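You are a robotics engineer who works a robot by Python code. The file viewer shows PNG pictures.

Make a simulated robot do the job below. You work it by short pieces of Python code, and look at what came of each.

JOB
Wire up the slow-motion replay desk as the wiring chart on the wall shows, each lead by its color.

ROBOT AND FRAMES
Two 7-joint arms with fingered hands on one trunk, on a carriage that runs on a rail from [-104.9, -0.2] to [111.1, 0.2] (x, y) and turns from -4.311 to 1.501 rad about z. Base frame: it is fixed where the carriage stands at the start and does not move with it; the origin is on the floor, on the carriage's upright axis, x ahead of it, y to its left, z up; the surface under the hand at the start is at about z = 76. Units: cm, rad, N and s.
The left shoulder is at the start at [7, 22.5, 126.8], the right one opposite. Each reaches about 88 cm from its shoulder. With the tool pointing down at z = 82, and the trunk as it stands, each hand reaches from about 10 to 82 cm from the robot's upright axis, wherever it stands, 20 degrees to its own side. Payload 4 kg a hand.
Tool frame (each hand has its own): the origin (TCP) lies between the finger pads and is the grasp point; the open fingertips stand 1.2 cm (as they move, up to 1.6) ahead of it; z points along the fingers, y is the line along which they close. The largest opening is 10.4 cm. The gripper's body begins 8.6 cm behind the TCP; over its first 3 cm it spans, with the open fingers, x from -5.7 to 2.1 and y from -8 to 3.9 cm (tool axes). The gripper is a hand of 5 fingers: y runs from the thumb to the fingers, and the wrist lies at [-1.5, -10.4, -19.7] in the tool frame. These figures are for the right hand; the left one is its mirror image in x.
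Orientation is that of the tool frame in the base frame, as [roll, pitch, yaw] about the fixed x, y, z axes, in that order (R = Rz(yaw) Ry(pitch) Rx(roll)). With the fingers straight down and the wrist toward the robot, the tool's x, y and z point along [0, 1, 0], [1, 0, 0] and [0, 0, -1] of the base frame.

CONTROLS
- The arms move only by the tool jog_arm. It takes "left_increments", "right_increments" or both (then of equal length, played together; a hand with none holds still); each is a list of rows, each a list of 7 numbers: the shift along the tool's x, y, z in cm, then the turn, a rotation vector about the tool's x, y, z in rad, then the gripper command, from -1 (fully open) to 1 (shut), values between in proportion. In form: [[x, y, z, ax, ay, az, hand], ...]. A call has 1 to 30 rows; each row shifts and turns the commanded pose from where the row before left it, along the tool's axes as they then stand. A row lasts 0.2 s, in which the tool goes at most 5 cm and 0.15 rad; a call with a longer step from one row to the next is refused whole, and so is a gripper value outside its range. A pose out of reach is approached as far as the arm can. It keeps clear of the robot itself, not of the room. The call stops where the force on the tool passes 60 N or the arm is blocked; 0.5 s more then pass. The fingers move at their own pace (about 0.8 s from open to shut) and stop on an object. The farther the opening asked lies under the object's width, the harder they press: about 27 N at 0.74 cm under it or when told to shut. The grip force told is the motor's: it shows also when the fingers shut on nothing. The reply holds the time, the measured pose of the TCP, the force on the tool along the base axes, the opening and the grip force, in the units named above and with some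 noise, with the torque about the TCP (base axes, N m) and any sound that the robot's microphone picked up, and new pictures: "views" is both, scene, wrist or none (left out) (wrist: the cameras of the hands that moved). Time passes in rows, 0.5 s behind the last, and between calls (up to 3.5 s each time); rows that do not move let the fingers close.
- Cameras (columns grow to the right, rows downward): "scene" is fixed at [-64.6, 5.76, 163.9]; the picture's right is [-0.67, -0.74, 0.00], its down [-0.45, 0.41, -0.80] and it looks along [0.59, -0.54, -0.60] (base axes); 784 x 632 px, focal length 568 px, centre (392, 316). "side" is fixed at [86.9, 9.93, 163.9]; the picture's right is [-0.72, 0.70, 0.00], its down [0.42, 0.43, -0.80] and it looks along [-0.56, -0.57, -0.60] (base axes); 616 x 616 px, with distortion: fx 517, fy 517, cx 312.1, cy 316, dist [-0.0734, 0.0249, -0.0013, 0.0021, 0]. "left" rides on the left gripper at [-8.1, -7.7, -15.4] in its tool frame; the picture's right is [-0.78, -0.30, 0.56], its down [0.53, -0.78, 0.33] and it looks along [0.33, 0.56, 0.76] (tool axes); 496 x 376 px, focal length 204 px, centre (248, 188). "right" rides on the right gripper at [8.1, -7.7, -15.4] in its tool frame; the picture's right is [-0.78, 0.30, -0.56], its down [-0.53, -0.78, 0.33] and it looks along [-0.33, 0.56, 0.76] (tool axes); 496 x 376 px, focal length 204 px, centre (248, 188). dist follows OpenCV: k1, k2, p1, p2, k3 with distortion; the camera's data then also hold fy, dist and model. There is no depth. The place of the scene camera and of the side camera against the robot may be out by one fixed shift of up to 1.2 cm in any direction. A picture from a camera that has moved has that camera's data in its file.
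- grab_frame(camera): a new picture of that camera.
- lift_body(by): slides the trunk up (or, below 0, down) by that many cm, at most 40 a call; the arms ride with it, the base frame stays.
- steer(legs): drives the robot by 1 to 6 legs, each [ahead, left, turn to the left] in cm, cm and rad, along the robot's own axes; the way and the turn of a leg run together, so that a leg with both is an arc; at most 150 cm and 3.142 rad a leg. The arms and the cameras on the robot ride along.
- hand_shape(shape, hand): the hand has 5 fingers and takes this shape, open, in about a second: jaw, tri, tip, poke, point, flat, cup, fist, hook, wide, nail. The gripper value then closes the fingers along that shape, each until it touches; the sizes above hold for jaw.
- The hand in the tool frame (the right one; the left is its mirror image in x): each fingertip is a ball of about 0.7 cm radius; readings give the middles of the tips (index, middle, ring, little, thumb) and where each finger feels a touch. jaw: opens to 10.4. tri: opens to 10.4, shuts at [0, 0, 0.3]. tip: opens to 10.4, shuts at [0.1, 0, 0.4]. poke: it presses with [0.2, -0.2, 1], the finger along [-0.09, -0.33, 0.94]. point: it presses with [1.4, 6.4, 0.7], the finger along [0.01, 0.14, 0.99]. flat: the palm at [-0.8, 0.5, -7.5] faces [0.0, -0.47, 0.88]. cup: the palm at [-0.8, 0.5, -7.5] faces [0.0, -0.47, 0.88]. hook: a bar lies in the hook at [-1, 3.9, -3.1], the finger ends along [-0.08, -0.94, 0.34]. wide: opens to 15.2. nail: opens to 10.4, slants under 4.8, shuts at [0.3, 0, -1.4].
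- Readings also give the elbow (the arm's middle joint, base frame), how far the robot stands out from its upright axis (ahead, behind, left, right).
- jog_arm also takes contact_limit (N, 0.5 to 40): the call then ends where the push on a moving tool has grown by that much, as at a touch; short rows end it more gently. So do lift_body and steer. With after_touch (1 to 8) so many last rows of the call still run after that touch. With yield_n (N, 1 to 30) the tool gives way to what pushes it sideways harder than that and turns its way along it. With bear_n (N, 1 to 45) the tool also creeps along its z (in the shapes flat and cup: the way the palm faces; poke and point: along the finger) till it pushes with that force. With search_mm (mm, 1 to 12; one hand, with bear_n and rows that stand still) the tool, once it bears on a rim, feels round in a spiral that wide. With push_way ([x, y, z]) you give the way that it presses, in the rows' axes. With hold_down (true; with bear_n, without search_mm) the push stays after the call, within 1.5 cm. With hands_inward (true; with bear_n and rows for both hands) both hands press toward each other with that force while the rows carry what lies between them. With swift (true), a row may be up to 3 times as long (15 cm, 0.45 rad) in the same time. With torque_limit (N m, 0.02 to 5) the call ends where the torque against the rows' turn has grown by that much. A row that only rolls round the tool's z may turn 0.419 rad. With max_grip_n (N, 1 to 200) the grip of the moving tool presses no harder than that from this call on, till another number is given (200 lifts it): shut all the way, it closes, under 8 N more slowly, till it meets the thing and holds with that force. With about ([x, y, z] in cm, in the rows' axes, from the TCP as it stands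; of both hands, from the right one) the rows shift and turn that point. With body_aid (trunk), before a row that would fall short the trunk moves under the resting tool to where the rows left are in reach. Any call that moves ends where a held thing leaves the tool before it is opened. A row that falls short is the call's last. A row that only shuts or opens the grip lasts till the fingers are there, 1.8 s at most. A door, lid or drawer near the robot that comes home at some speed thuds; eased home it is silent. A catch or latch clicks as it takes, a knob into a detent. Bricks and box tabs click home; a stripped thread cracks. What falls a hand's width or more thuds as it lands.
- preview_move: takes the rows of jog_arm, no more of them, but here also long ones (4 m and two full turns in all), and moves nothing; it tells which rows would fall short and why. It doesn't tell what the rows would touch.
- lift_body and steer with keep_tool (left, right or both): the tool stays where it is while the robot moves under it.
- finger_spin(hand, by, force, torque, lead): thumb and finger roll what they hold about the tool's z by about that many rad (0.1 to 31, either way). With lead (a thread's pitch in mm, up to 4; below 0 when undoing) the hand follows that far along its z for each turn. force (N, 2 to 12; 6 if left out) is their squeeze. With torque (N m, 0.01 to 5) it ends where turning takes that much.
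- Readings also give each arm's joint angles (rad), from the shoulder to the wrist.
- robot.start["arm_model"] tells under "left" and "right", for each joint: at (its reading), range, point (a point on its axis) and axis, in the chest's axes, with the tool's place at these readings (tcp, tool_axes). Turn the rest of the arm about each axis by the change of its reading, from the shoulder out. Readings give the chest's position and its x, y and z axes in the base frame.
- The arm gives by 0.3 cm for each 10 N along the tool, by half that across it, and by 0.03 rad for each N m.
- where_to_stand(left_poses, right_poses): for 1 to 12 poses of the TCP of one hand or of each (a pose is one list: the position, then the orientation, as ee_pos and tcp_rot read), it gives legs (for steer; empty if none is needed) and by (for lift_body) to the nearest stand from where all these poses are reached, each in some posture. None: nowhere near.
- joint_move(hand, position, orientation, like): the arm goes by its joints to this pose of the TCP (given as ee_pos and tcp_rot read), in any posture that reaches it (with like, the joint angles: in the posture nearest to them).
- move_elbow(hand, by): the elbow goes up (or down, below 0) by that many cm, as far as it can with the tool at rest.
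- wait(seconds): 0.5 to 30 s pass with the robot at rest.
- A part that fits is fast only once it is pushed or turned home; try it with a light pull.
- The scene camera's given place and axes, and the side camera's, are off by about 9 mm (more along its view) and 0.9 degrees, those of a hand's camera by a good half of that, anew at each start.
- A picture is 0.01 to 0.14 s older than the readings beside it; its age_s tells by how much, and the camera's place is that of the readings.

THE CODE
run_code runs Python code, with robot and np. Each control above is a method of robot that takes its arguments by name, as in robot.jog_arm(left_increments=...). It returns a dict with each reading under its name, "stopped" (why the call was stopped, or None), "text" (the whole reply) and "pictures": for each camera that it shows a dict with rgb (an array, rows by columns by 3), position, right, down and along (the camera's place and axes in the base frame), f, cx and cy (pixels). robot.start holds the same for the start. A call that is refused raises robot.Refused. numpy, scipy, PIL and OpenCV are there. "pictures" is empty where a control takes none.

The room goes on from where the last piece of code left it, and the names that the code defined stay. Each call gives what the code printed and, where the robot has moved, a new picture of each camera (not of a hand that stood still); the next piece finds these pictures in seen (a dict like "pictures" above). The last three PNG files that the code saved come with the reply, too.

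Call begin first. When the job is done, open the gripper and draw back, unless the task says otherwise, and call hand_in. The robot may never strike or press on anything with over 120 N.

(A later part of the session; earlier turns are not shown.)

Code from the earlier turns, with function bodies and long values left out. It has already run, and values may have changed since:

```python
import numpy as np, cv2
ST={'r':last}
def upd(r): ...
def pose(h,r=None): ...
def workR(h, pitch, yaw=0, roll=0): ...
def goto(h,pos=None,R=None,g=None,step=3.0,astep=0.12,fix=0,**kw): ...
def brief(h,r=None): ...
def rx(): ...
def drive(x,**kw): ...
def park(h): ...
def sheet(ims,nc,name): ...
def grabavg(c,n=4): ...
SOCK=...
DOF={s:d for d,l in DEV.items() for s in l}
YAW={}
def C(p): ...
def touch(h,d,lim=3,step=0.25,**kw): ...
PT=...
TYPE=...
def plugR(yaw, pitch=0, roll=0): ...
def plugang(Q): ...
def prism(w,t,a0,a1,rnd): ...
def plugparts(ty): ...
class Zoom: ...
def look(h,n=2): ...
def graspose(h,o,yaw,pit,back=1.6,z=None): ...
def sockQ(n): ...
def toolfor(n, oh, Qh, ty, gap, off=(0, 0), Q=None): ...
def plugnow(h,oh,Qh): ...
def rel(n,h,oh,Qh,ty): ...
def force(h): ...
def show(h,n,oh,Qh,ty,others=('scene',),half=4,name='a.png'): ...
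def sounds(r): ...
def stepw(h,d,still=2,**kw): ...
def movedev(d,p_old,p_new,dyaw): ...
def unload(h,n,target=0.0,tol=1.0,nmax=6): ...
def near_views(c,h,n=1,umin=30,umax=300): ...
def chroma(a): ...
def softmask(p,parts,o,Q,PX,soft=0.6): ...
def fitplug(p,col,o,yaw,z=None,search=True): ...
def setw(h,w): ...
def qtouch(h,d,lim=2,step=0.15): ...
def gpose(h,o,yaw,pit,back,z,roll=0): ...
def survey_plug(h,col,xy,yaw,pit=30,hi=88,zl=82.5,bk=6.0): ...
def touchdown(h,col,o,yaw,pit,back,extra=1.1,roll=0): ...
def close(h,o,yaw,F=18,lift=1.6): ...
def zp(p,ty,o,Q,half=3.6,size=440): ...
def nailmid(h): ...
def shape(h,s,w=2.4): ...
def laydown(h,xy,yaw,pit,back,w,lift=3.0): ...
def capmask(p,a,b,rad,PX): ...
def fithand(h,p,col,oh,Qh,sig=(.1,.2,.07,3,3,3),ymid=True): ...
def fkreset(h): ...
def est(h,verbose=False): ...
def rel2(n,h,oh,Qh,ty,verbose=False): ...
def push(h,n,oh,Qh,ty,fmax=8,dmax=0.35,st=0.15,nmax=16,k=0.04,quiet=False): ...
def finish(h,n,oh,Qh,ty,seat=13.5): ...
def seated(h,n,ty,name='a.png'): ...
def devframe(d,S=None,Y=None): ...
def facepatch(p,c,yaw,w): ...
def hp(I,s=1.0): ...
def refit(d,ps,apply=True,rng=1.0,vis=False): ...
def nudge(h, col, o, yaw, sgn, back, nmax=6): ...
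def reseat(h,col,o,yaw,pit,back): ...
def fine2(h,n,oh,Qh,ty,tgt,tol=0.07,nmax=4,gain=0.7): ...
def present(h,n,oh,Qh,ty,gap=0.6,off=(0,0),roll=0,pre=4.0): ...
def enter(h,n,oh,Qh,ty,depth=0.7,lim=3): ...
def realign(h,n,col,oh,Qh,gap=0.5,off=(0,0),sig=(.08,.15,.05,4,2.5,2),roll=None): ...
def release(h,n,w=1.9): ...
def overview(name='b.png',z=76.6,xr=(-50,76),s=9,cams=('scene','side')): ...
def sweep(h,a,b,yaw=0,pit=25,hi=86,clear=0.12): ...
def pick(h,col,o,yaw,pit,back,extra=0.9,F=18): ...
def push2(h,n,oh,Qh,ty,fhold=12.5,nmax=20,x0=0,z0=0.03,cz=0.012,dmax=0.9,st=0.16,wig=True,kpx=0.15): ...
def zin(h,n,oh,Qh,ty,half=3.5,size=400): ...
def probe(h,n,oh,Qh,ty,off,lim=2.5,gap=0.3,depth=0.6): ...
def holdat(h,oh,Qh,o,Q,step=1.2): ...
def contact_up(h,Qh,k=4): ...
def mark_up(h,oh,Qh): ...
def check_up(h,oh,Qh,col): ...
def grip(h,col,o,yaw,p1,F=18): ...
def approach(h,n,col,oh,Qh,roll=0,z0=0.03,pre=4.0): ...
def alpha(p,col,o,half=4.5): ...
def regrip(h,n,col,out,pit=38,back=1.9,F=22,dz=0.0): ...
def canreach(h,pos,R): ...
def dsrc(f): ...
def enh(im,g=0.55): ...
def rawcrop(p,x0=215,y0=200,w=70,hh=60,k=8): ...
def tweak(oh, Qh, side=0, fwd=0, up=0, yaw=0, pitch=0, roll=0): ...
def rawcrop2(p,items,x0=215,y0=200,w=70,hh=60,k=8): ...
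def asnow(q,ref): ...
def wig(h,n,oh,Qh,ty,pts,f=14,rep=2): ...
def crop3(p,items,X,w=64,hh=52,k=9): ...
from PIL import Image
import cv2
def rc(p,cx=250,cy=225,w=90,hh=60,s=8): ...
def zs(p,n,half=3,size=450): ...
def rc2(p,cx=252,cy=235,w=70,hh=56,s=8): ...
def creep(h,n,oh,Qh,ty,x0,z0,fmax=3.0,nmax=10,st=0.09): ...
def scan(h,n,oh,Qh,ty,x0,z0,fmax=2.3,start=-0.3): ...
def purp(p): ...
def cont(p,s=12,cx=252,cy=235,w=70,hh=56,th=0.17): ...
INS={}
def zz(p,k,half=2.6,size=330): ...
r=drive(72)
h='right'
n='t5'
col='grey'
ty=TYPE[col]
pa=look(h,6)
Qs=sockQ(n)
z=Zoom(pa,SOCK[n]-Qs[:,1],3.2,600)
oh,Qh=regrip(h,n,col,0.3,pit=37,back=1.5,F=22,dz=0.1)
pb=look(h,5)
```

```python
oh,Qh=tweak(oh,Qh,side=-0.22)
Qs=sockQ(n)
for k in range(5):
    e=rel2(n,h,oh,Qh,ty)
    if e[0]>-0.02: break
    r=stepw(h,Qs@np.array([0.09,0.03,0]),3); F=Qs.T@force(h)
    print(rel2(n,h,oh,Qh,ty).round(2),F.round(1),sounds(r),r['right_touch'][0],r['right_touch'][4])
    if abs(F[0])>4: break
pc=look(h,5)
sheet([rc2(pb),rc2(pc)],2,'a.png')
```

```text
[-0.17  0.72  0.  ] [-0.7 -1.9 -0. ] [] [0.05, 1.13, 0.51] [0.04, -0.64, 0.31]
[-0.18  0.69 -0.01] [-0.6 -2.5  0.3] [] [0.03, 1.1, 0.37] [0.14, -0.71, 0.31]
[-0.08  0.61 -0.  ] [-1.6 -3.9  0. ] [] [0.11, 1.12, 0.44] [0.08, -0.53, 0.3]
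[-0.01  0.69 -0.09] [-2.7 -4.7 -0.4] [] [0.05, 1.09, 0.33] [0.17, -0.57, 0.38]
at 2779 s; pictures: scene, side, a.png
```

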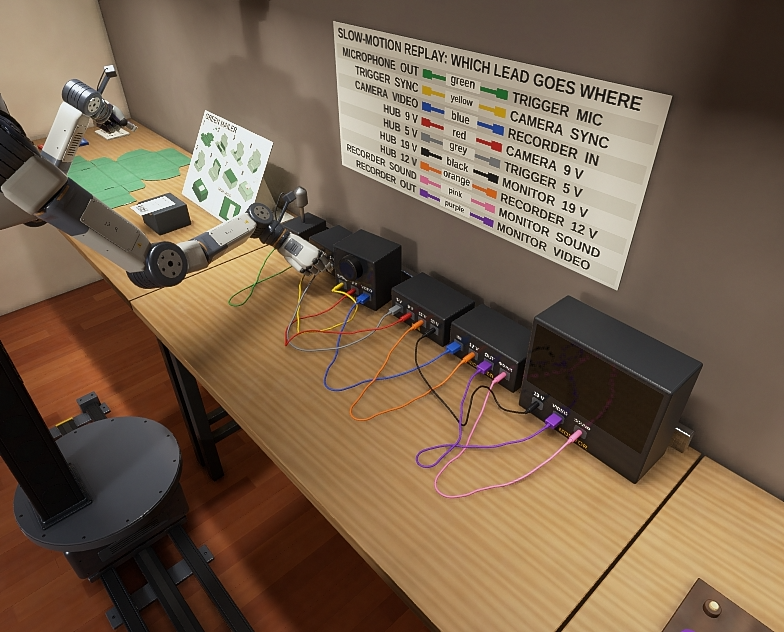

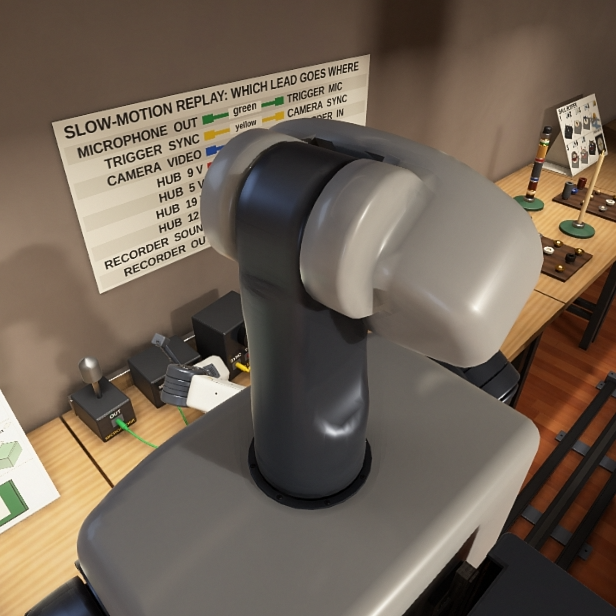

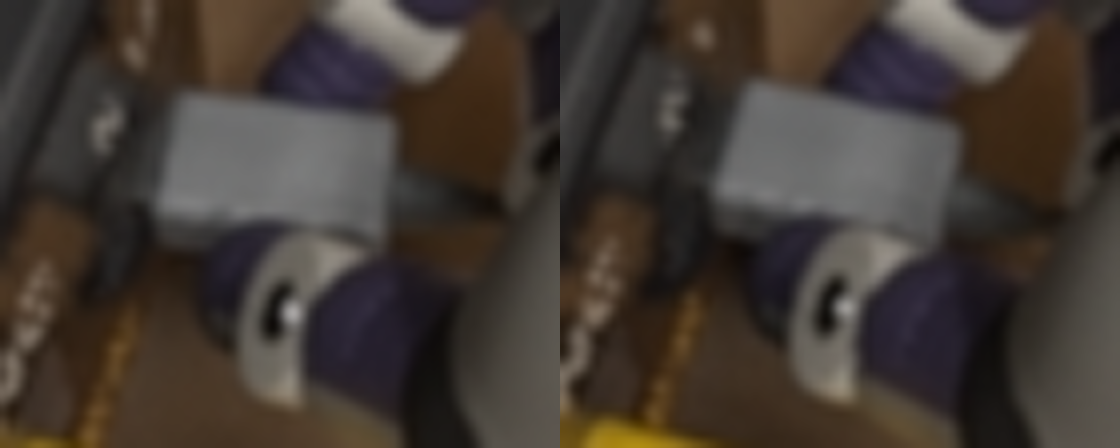

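```python
s=push2(h,n,oh,Qh,ty,fhold=14,wig=False,x0=0.03,z0=-0.02,nmax=10,cz=0,st=0.13,kpx=0.5)
brief(h)
pd=look(h,5)
sheet([rc2(pc),rc2(pd)],2,'a.png')
```

```text
[-0.01 0.71 -0.08|-2.2 -5.5 -0.4] [-0.06 0.79 -0.02|-1.5 -8.5 -0.2] [-0.11 0.88 -0.02|-0.5 -9.6 -0.2] [-0.09 0.92 0.01|-0.9 -10.3 -0.1] [-0.02 0.95 0.02|-0.7 -11.1 0.8] [-0.06 1.04 -0.10|-0.9 -13.2 0.8] w 1.09 22.4
ee_pos: [45.51, -68.83, 80.14] | tcp_rot: [3.136, -0.64, -1.564] | wrist_force: [-1.2, 14.8, 0.8] | mean force: [-1.0, 13.2, 0.84] | moment: [0.01, -0.01, -0.06] | gripper_width: 1.09 | grip_force: 22.4 | touch: [[0.03, 1.01, 0.41], -, -, -, [0.1, -0.71, 0.24]] | joint angles: [0.552, 0.127, -0.504, 1.033, -0.513, -1.272, 2.309]
at 2785 s; pictures: scene, right, side, a.png
```

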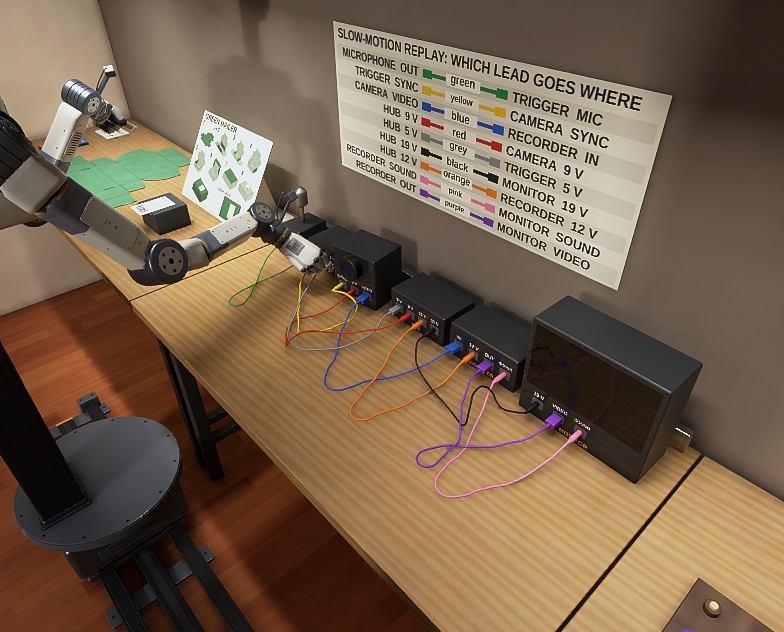

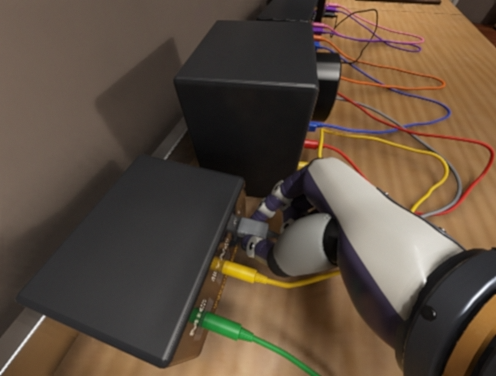

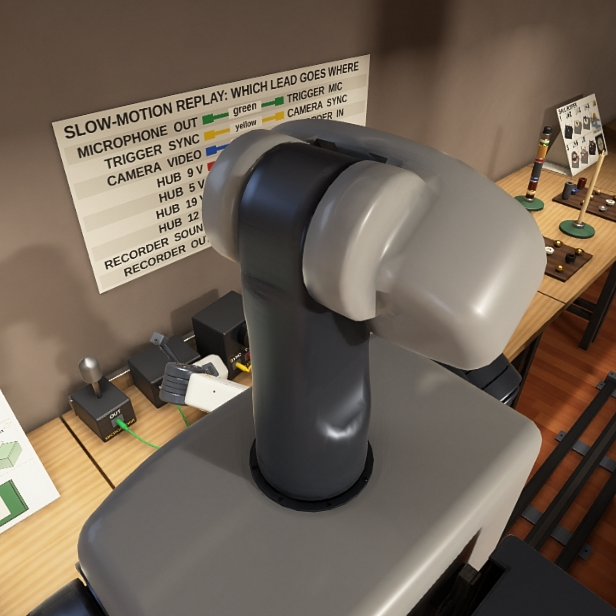

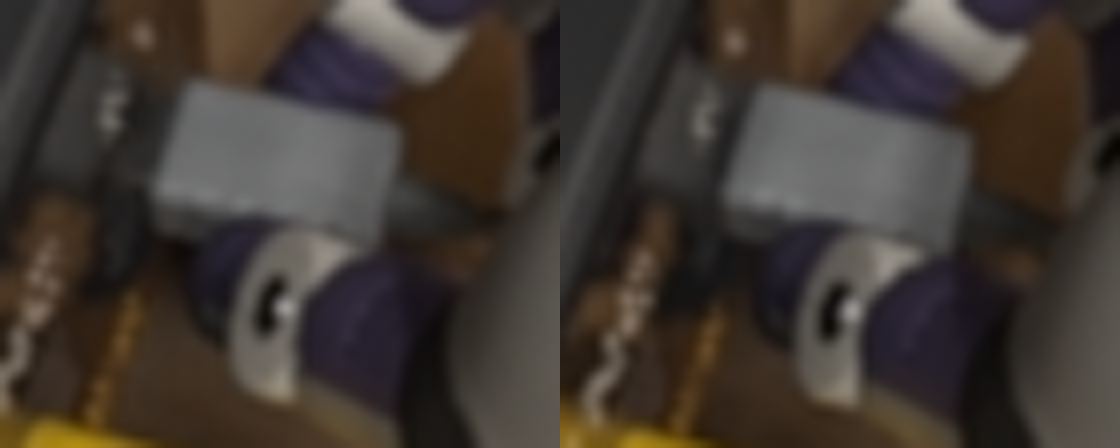

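```python
s=push2(h,n,oh,Qh,ty,fhold=17,wig=False,x0=0.0,z0=-0.03,nmax=6,cz=0,st=0.1,kpx=0.3)
pe=look(h,5)
print(unload(h,n,tol=1.0,nmax=8), rel2(n,h,oh,Qh,ty), sounds(ST['r']))
pf=look(h,5)
sheet([rc2(pc),rc2(pd),rc2(pe),rc2(pf)],2,'a.png')
```

```text
[-0.07 1.07 -0.07|-1.3 -14.9 -0.0] [-0.10 1.15 -0.03|-0.6 -16.8 1.0] w 1.08 21.5
[-0.98  0.74  0.  ] [-0.04  0.89  0.06] []
at 2795 s; pictures: scene, side, a.png
```

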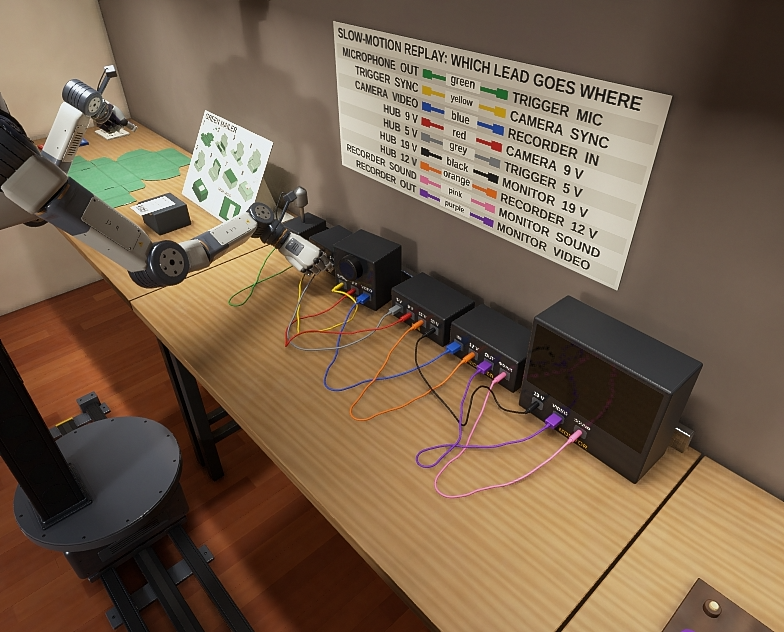

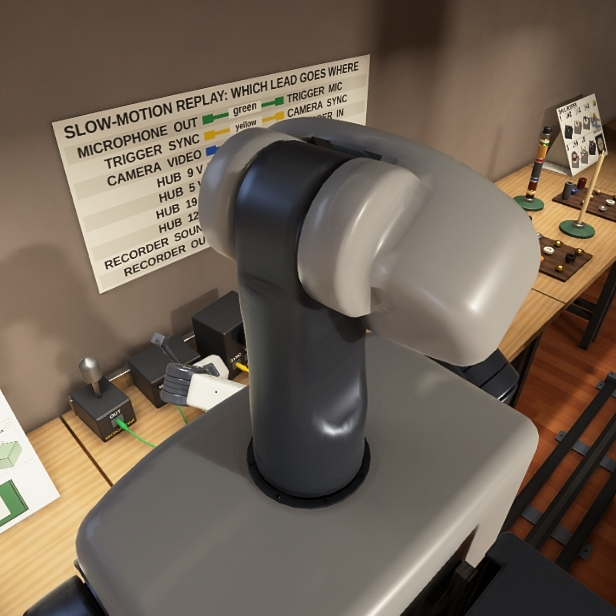

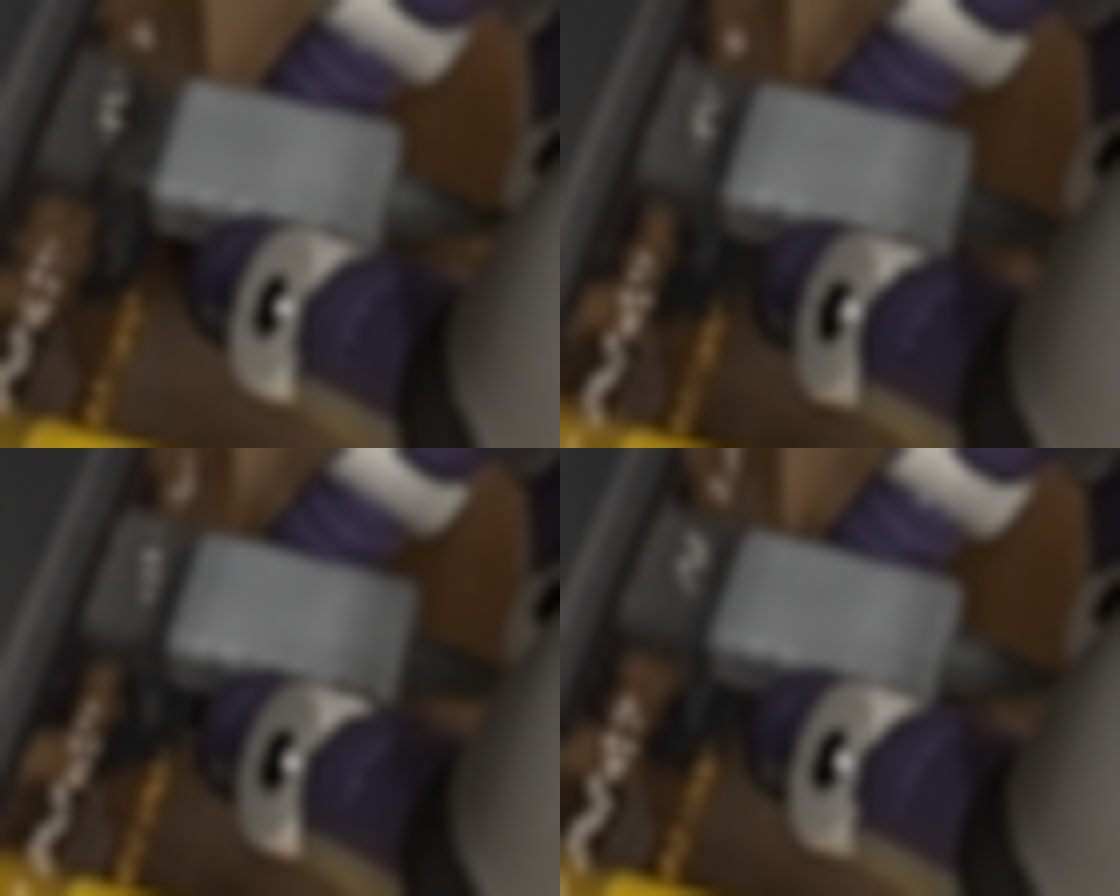

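```python
e0=rel2(n,h,oh,Qh,ty)
F=unload(h,n,target=3.0,tol=1.0,nmax=5); e1=rel2(n,h,oh,Qh,ty); print('pull',F,e0,e1,sounds(ST['r']))
pg=look(h,5)
s=push2(h,n,oh,Qh,ty,fhold=14,wig=False,x0=-0.06,z0=-0.02,nmax=12,cz=0,st=0.15,kpx=0.3)
print(unload(h,n,tol=1.0,nmax=8), rel2(n,h,oh,Qh,ty), sounds(ST['r']))
ph=look(h,5)
release(h,n,2.4)
goto(h,(42,-63.5,84.5),workR(h,24,0),step=1.0,astep=0.05,contact_limit=4)
pi=look(h,8)
sheet([rc2(pf),rc2(pg),rc2(ph)],3,'a.png')
sheet([zz(pi,'t5',2.6,450),zz(pi,'tsync',2.6,450),zz(pi,'tmic',2.6,450)],3,'b.png')
```

```text
pull [0.42 2.19 0.73] [-0.05  0.89  0.07] [-0.17  0.83  0.01] []
[-0.16 0.89 0.04|-0.7 -0.2 0.2] [-0.12 0.90 0.12|-1.6 -3.8 -0.0] [-0.12 0.92 0.05|-0.9 -5.5 0.1] [-0.19 0.98 -0.05|-0.9 -8.4 0.4] [-0.14 1.01 -0.06|-0.9 -10.9 0.8] [-0.12 1.09 0.00|-1.1 -13.2 -0.1] w 1.03 21.7
[-0.19  0.69  0.5 ] [-0.09  0.81 -0.09] []
at 2816 s; pictures: scene, right, side, a.png, b.png
```

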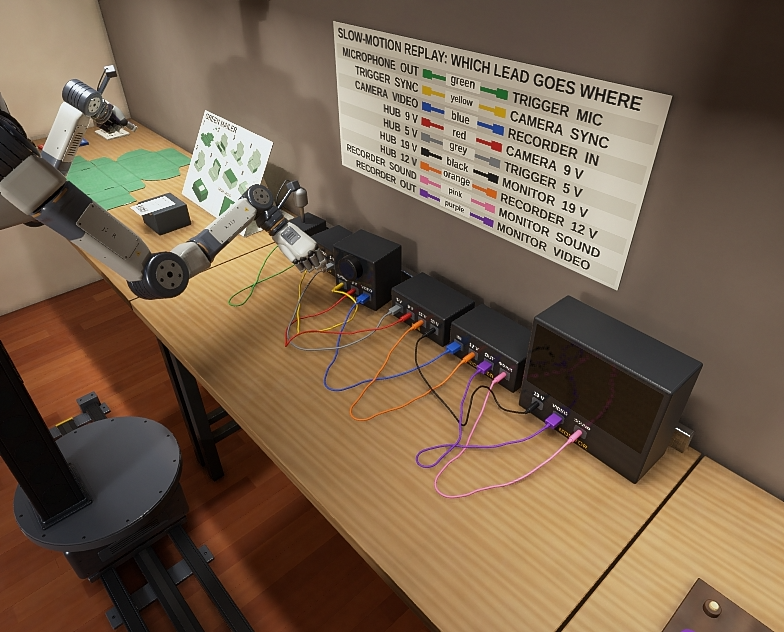

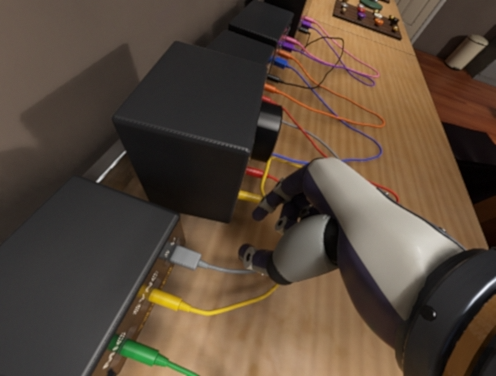

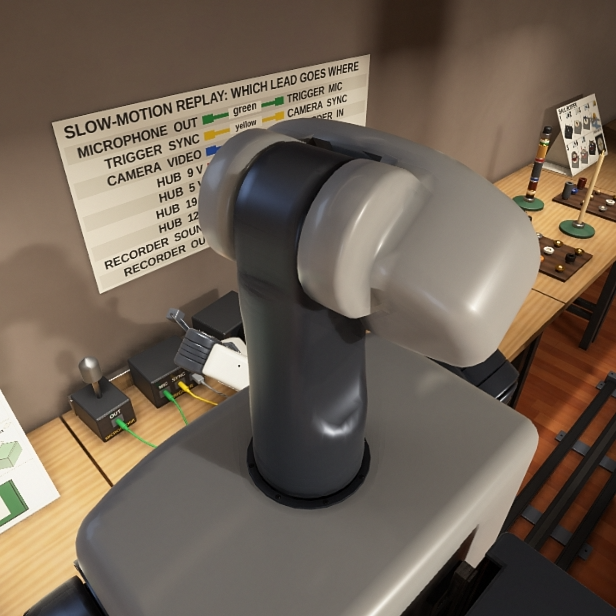

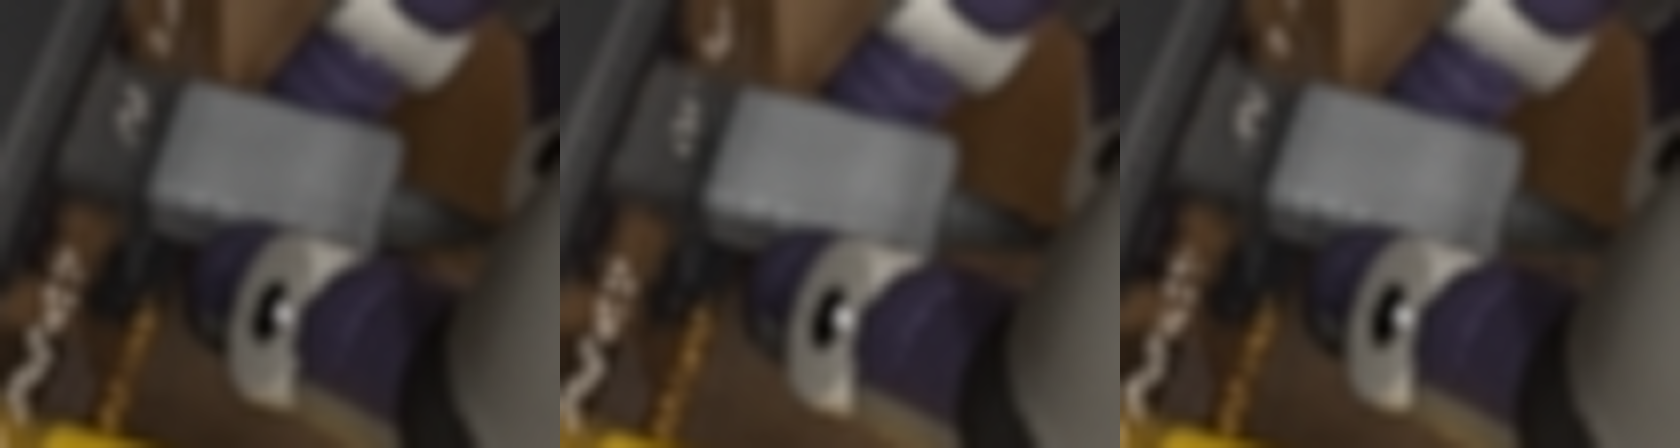

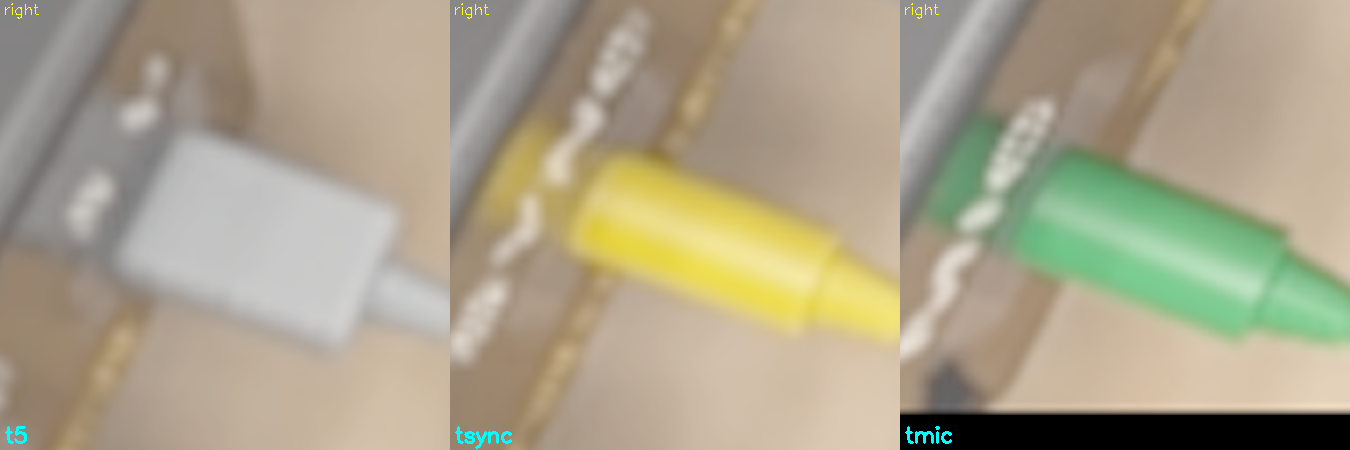

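```python
goto(h,(43,-59.5,83),workR(h,24,0),step=1.0,contact_limit=4)
pj=look(h,8)
goto(h,(46,-60,85),workR(h,24,0),step=1.0,contact_limit=4)
goto(h,(46,-65,84),workR(h,22,0),step=0.8,contact_limit=4)
pk=look(h,8)
goto(h,(46,-56,89),workR(h,28,0),step=1.2)
def zo(p,k,colr,half=2.6,size=420):
    Qs=sockQ(k); z=Zoom(p,SOCK[k]-Qs[:,1]*1.0,half,size); z.im=enh(z.im).copy()
    z.sock(k).plug(TYPE[colr],SOCK[k],plugR(YAW[DOF[k]])); cv2.putText(z.im,k,(5,size-8),0,0.7,(0,255,255),2); return z.im
sheet([zz(pj,'csync',2.6,420),zz(pj,'c9',2.6,420),zz(pk,'tsync',2.6,420),zo(pj,'csync','yellow'),zo(pj,'c9','red'),zo(pk,'tsync','yellow')],3,'a.png')
```

```text
at 2827 s; pictures: scene, right, side, a.png
```

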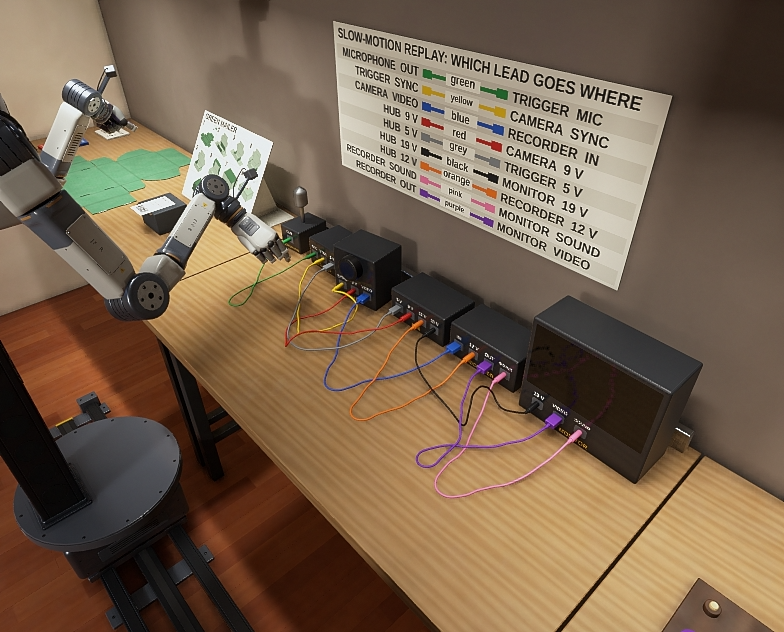

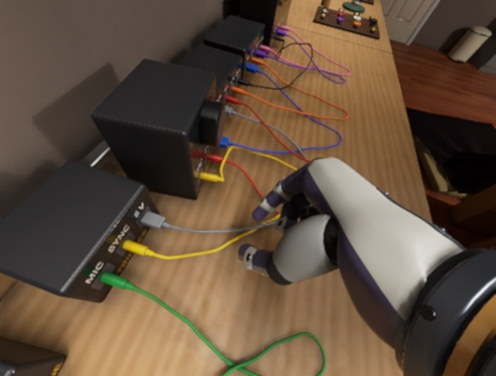

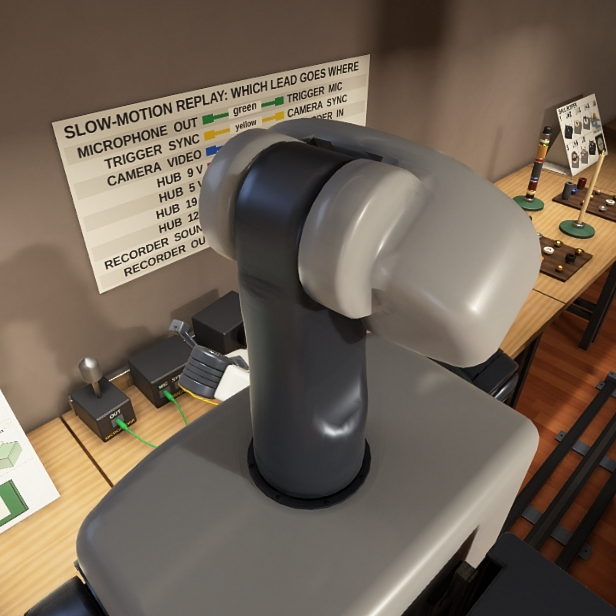

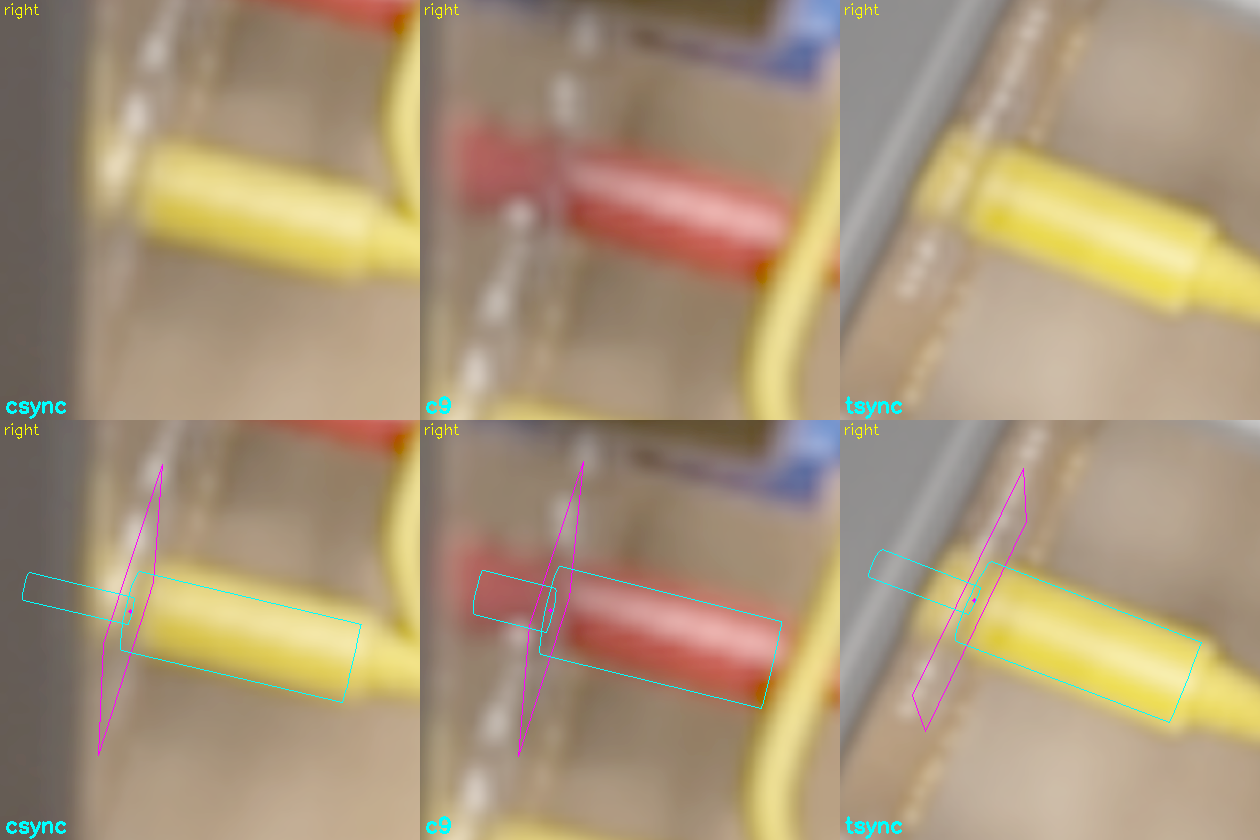

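```python
goto(h,(46,-54,93),workR(h,28,0),step=1.5)
drive(40)
goto(h,(9,-56,89),workR(h,24,0),step=1.5)
goto(h,(9,-65,85),workR(h,22,0),step=0.8,contact_limit=4)
pl_=look(h,8)
goto(h,(9,-54,91),workR(h,28,0),step=1.5)
park('right')
drive(68)
sheet([zz(pl_,k,2.6,330) for k in ('h5','h9','h12','h19')]+[zz(pj,'cvid',2.6,330)],3,'a.png')
pe=grabavg('scene')
s0=robot.start['pictures']['scene']['rgb']
def big(a): return cv2.resize(np.ascontiguousarray(a[150:520,200:720]),None,fx=2,fy=2,interpolation=cv2.INTER_CUBIC)
Image.fromarray(big(s0)).save('b.png'); Image.fromarray(big(pe['rgb'])).save('c.png')
```

```text
goto off by 0.5 0.006
goto off by 0.48 0.008
at 2844 s; pictures: scene, right, left, side, a.png, b.png, c.png
```

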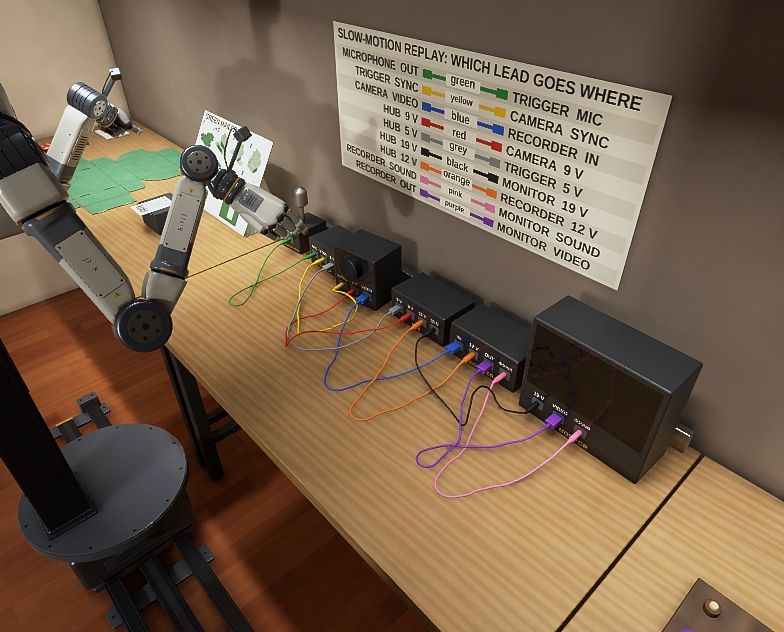

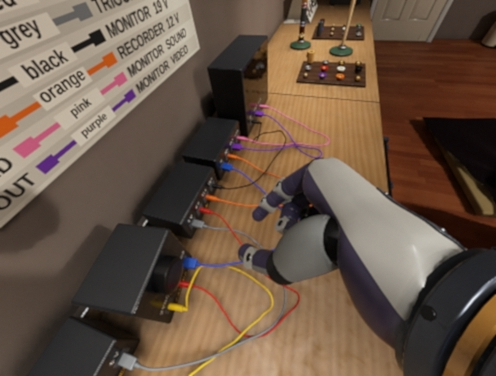

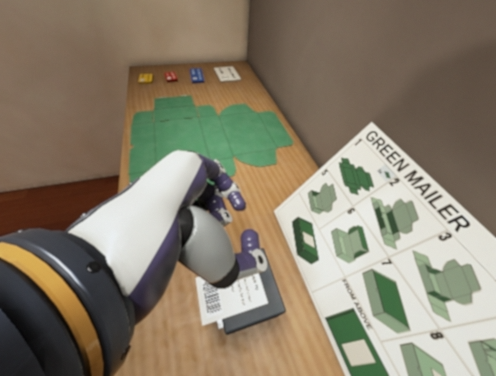

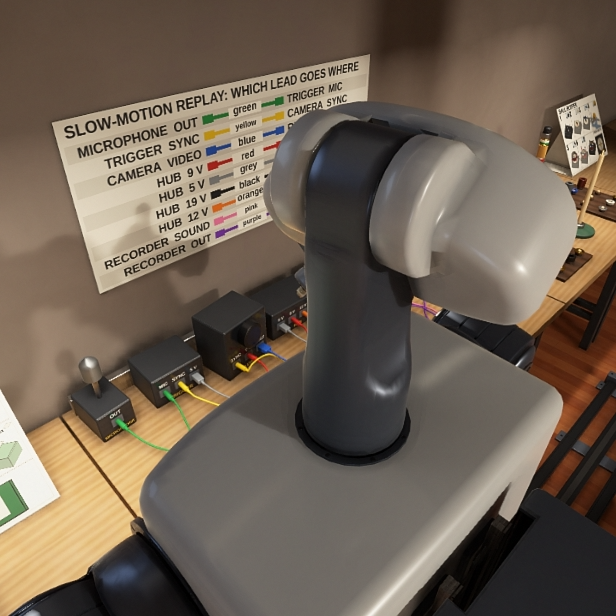

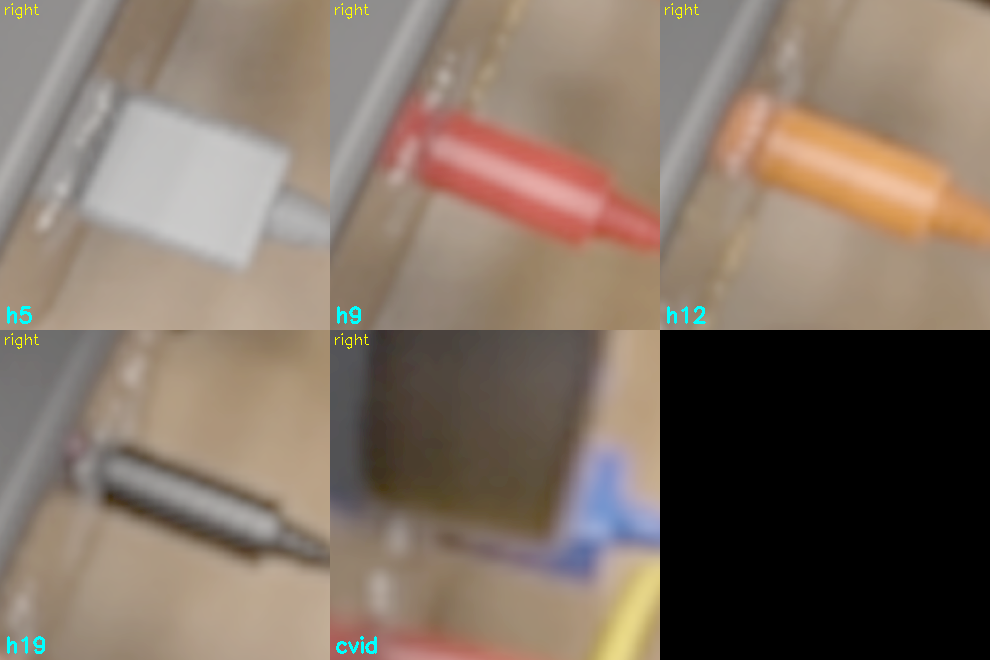

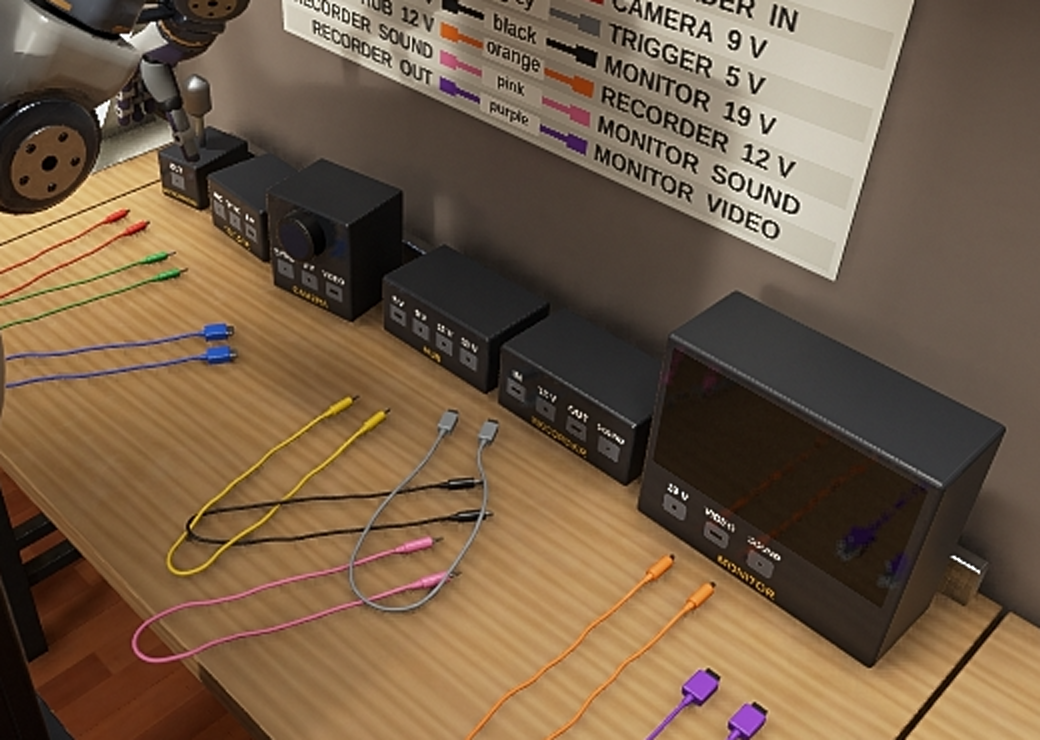

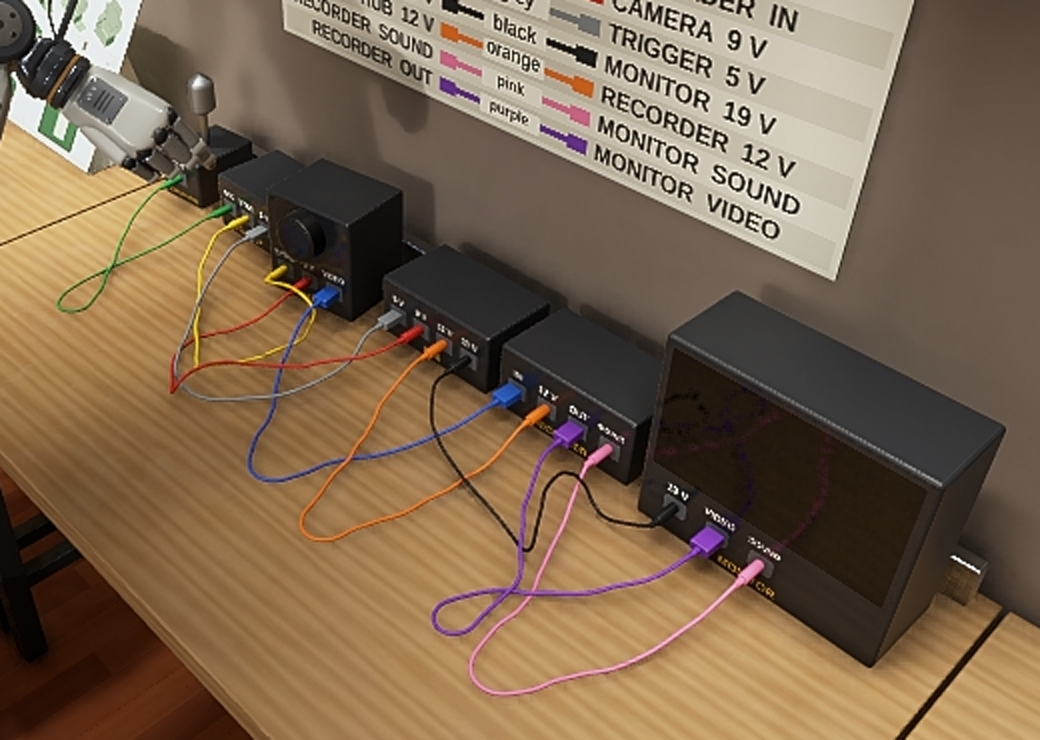

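```python
sheet([zz(INS['h5'],'cvid',2.6,420),zz(INS['h5'],'h19',2.6,420),zz(INS['mic'],'mic',2.6,420),zo(INS['h5'],'cvid','blue'),zo(INS['hub'],'h19','black'),zo(INS['rec'],'rin','blue')],3,'a.png')
```

```text
at 2844 s; pictures: a.png
```

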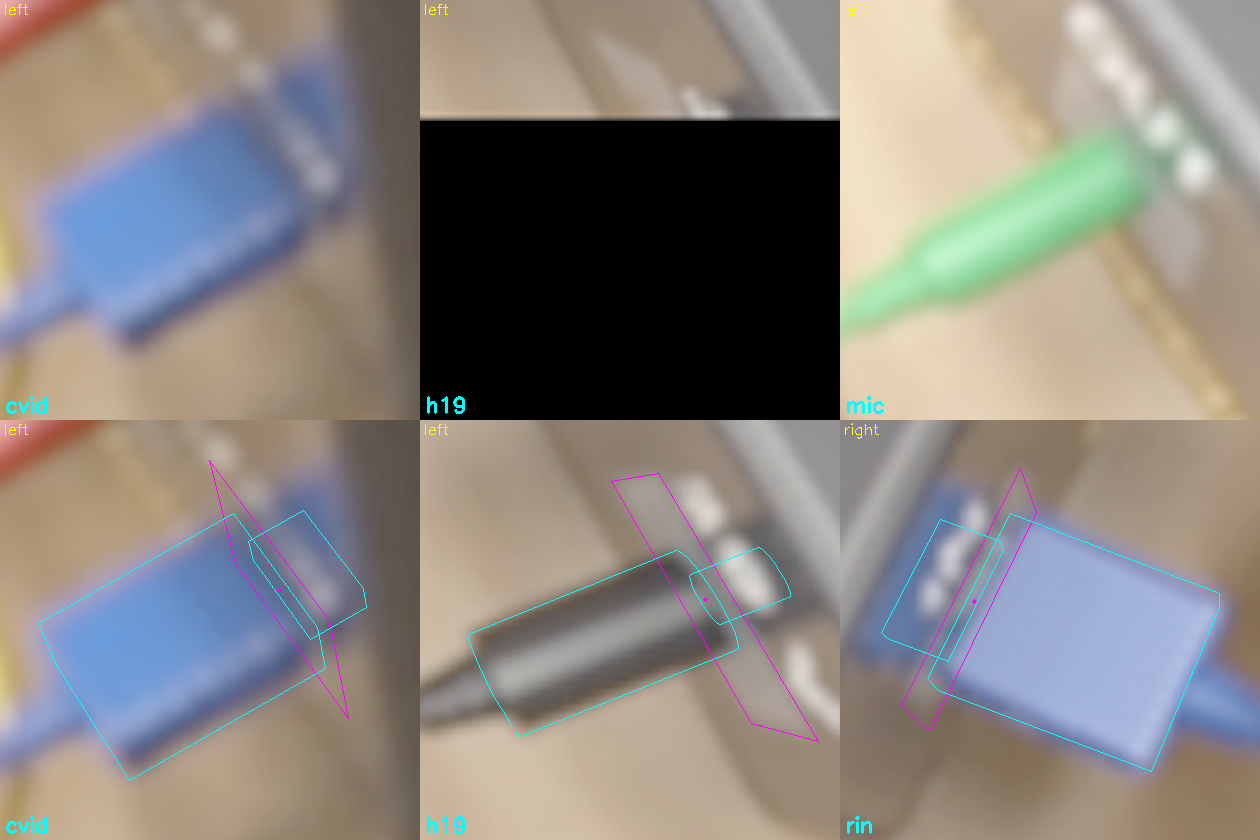

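```python
h='right'
drive(72)
goto(h,(42,-54,93),workR(h,28,0),step=2)
goto(h,(42,-58,88),workR(h,24,0),step=1.5)
goto(h,(43,-63,85),workR(h,24,0),step=1.0,contact_limit=4)
upd(robot.wait(seconds=5)); print(sounds(ST['r']))
pz=look(h,8)
goto(h,(44,-53,93),workR(h,30,0),step=1.5)
park('right')
drive(20)
for hh in ('left','right'):
    p0,R0=pose(hh)
    goto(hh,(p0[0],-46,109),R0,g=-1.0)
    upd(robot.hand_shape(shape='jaw',hand=hh))
r=robot.wait(seconds=2); upd(r)
print({k:r[k] for k in r if 'gripper_width' in k or 'ee_pos' in k}, sounds(r))
sheet([zz(pz,'t5',2.6,420),zo(pz,'t5','grey')],2,'a.png')
```

```text
[]
{'left_ee_pos': [61.59, -45.96, 108.93], 'left_gripper_width': 9.75, 'right_ee_pos': [-19.39, -46.06, 109.2], 'right_gripper_width': 9.51} []
at 2873 s; pictures: scene, right, left, side, a.png
```

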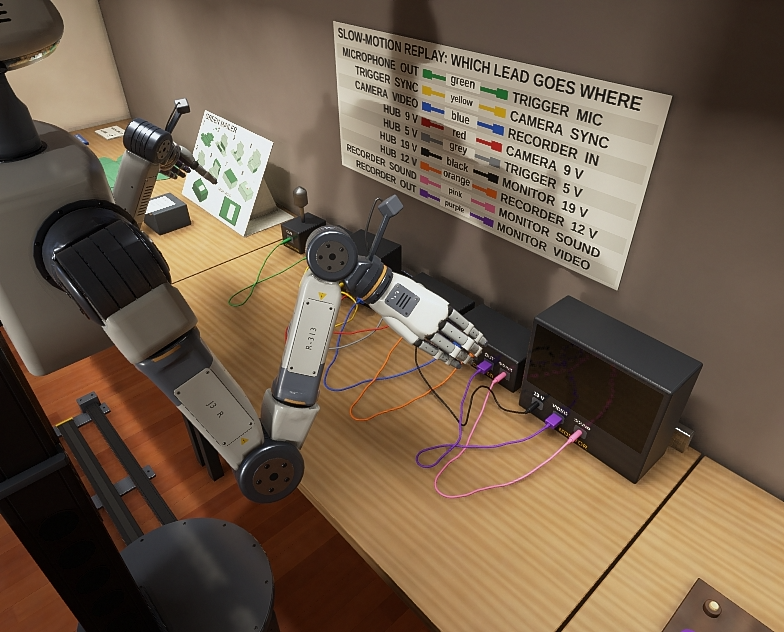

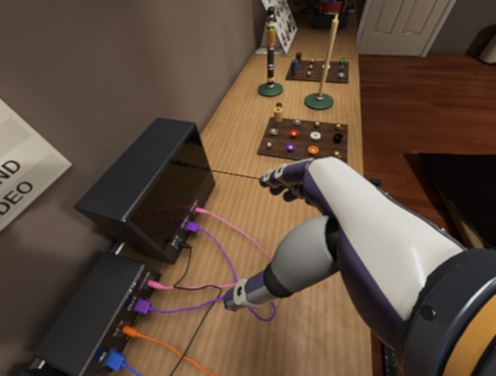

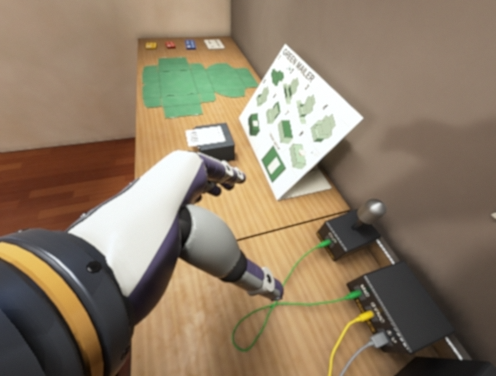

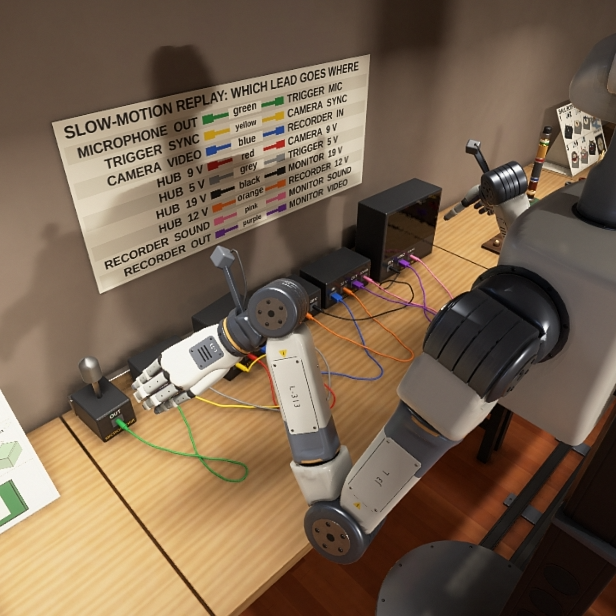

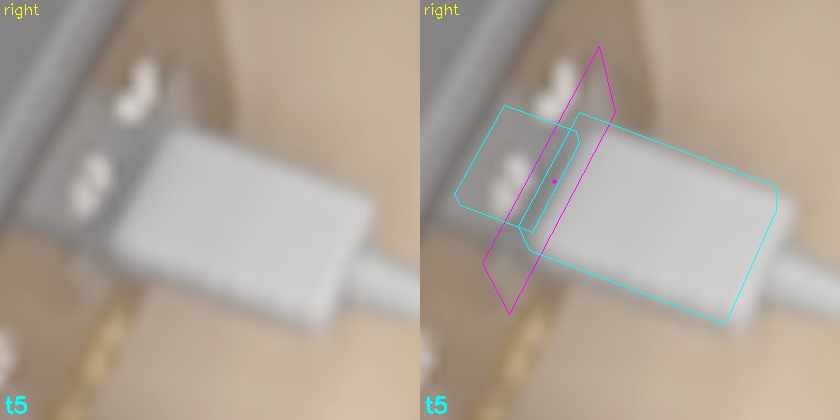

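Request:
hand_in()

```text
Handed in.
```

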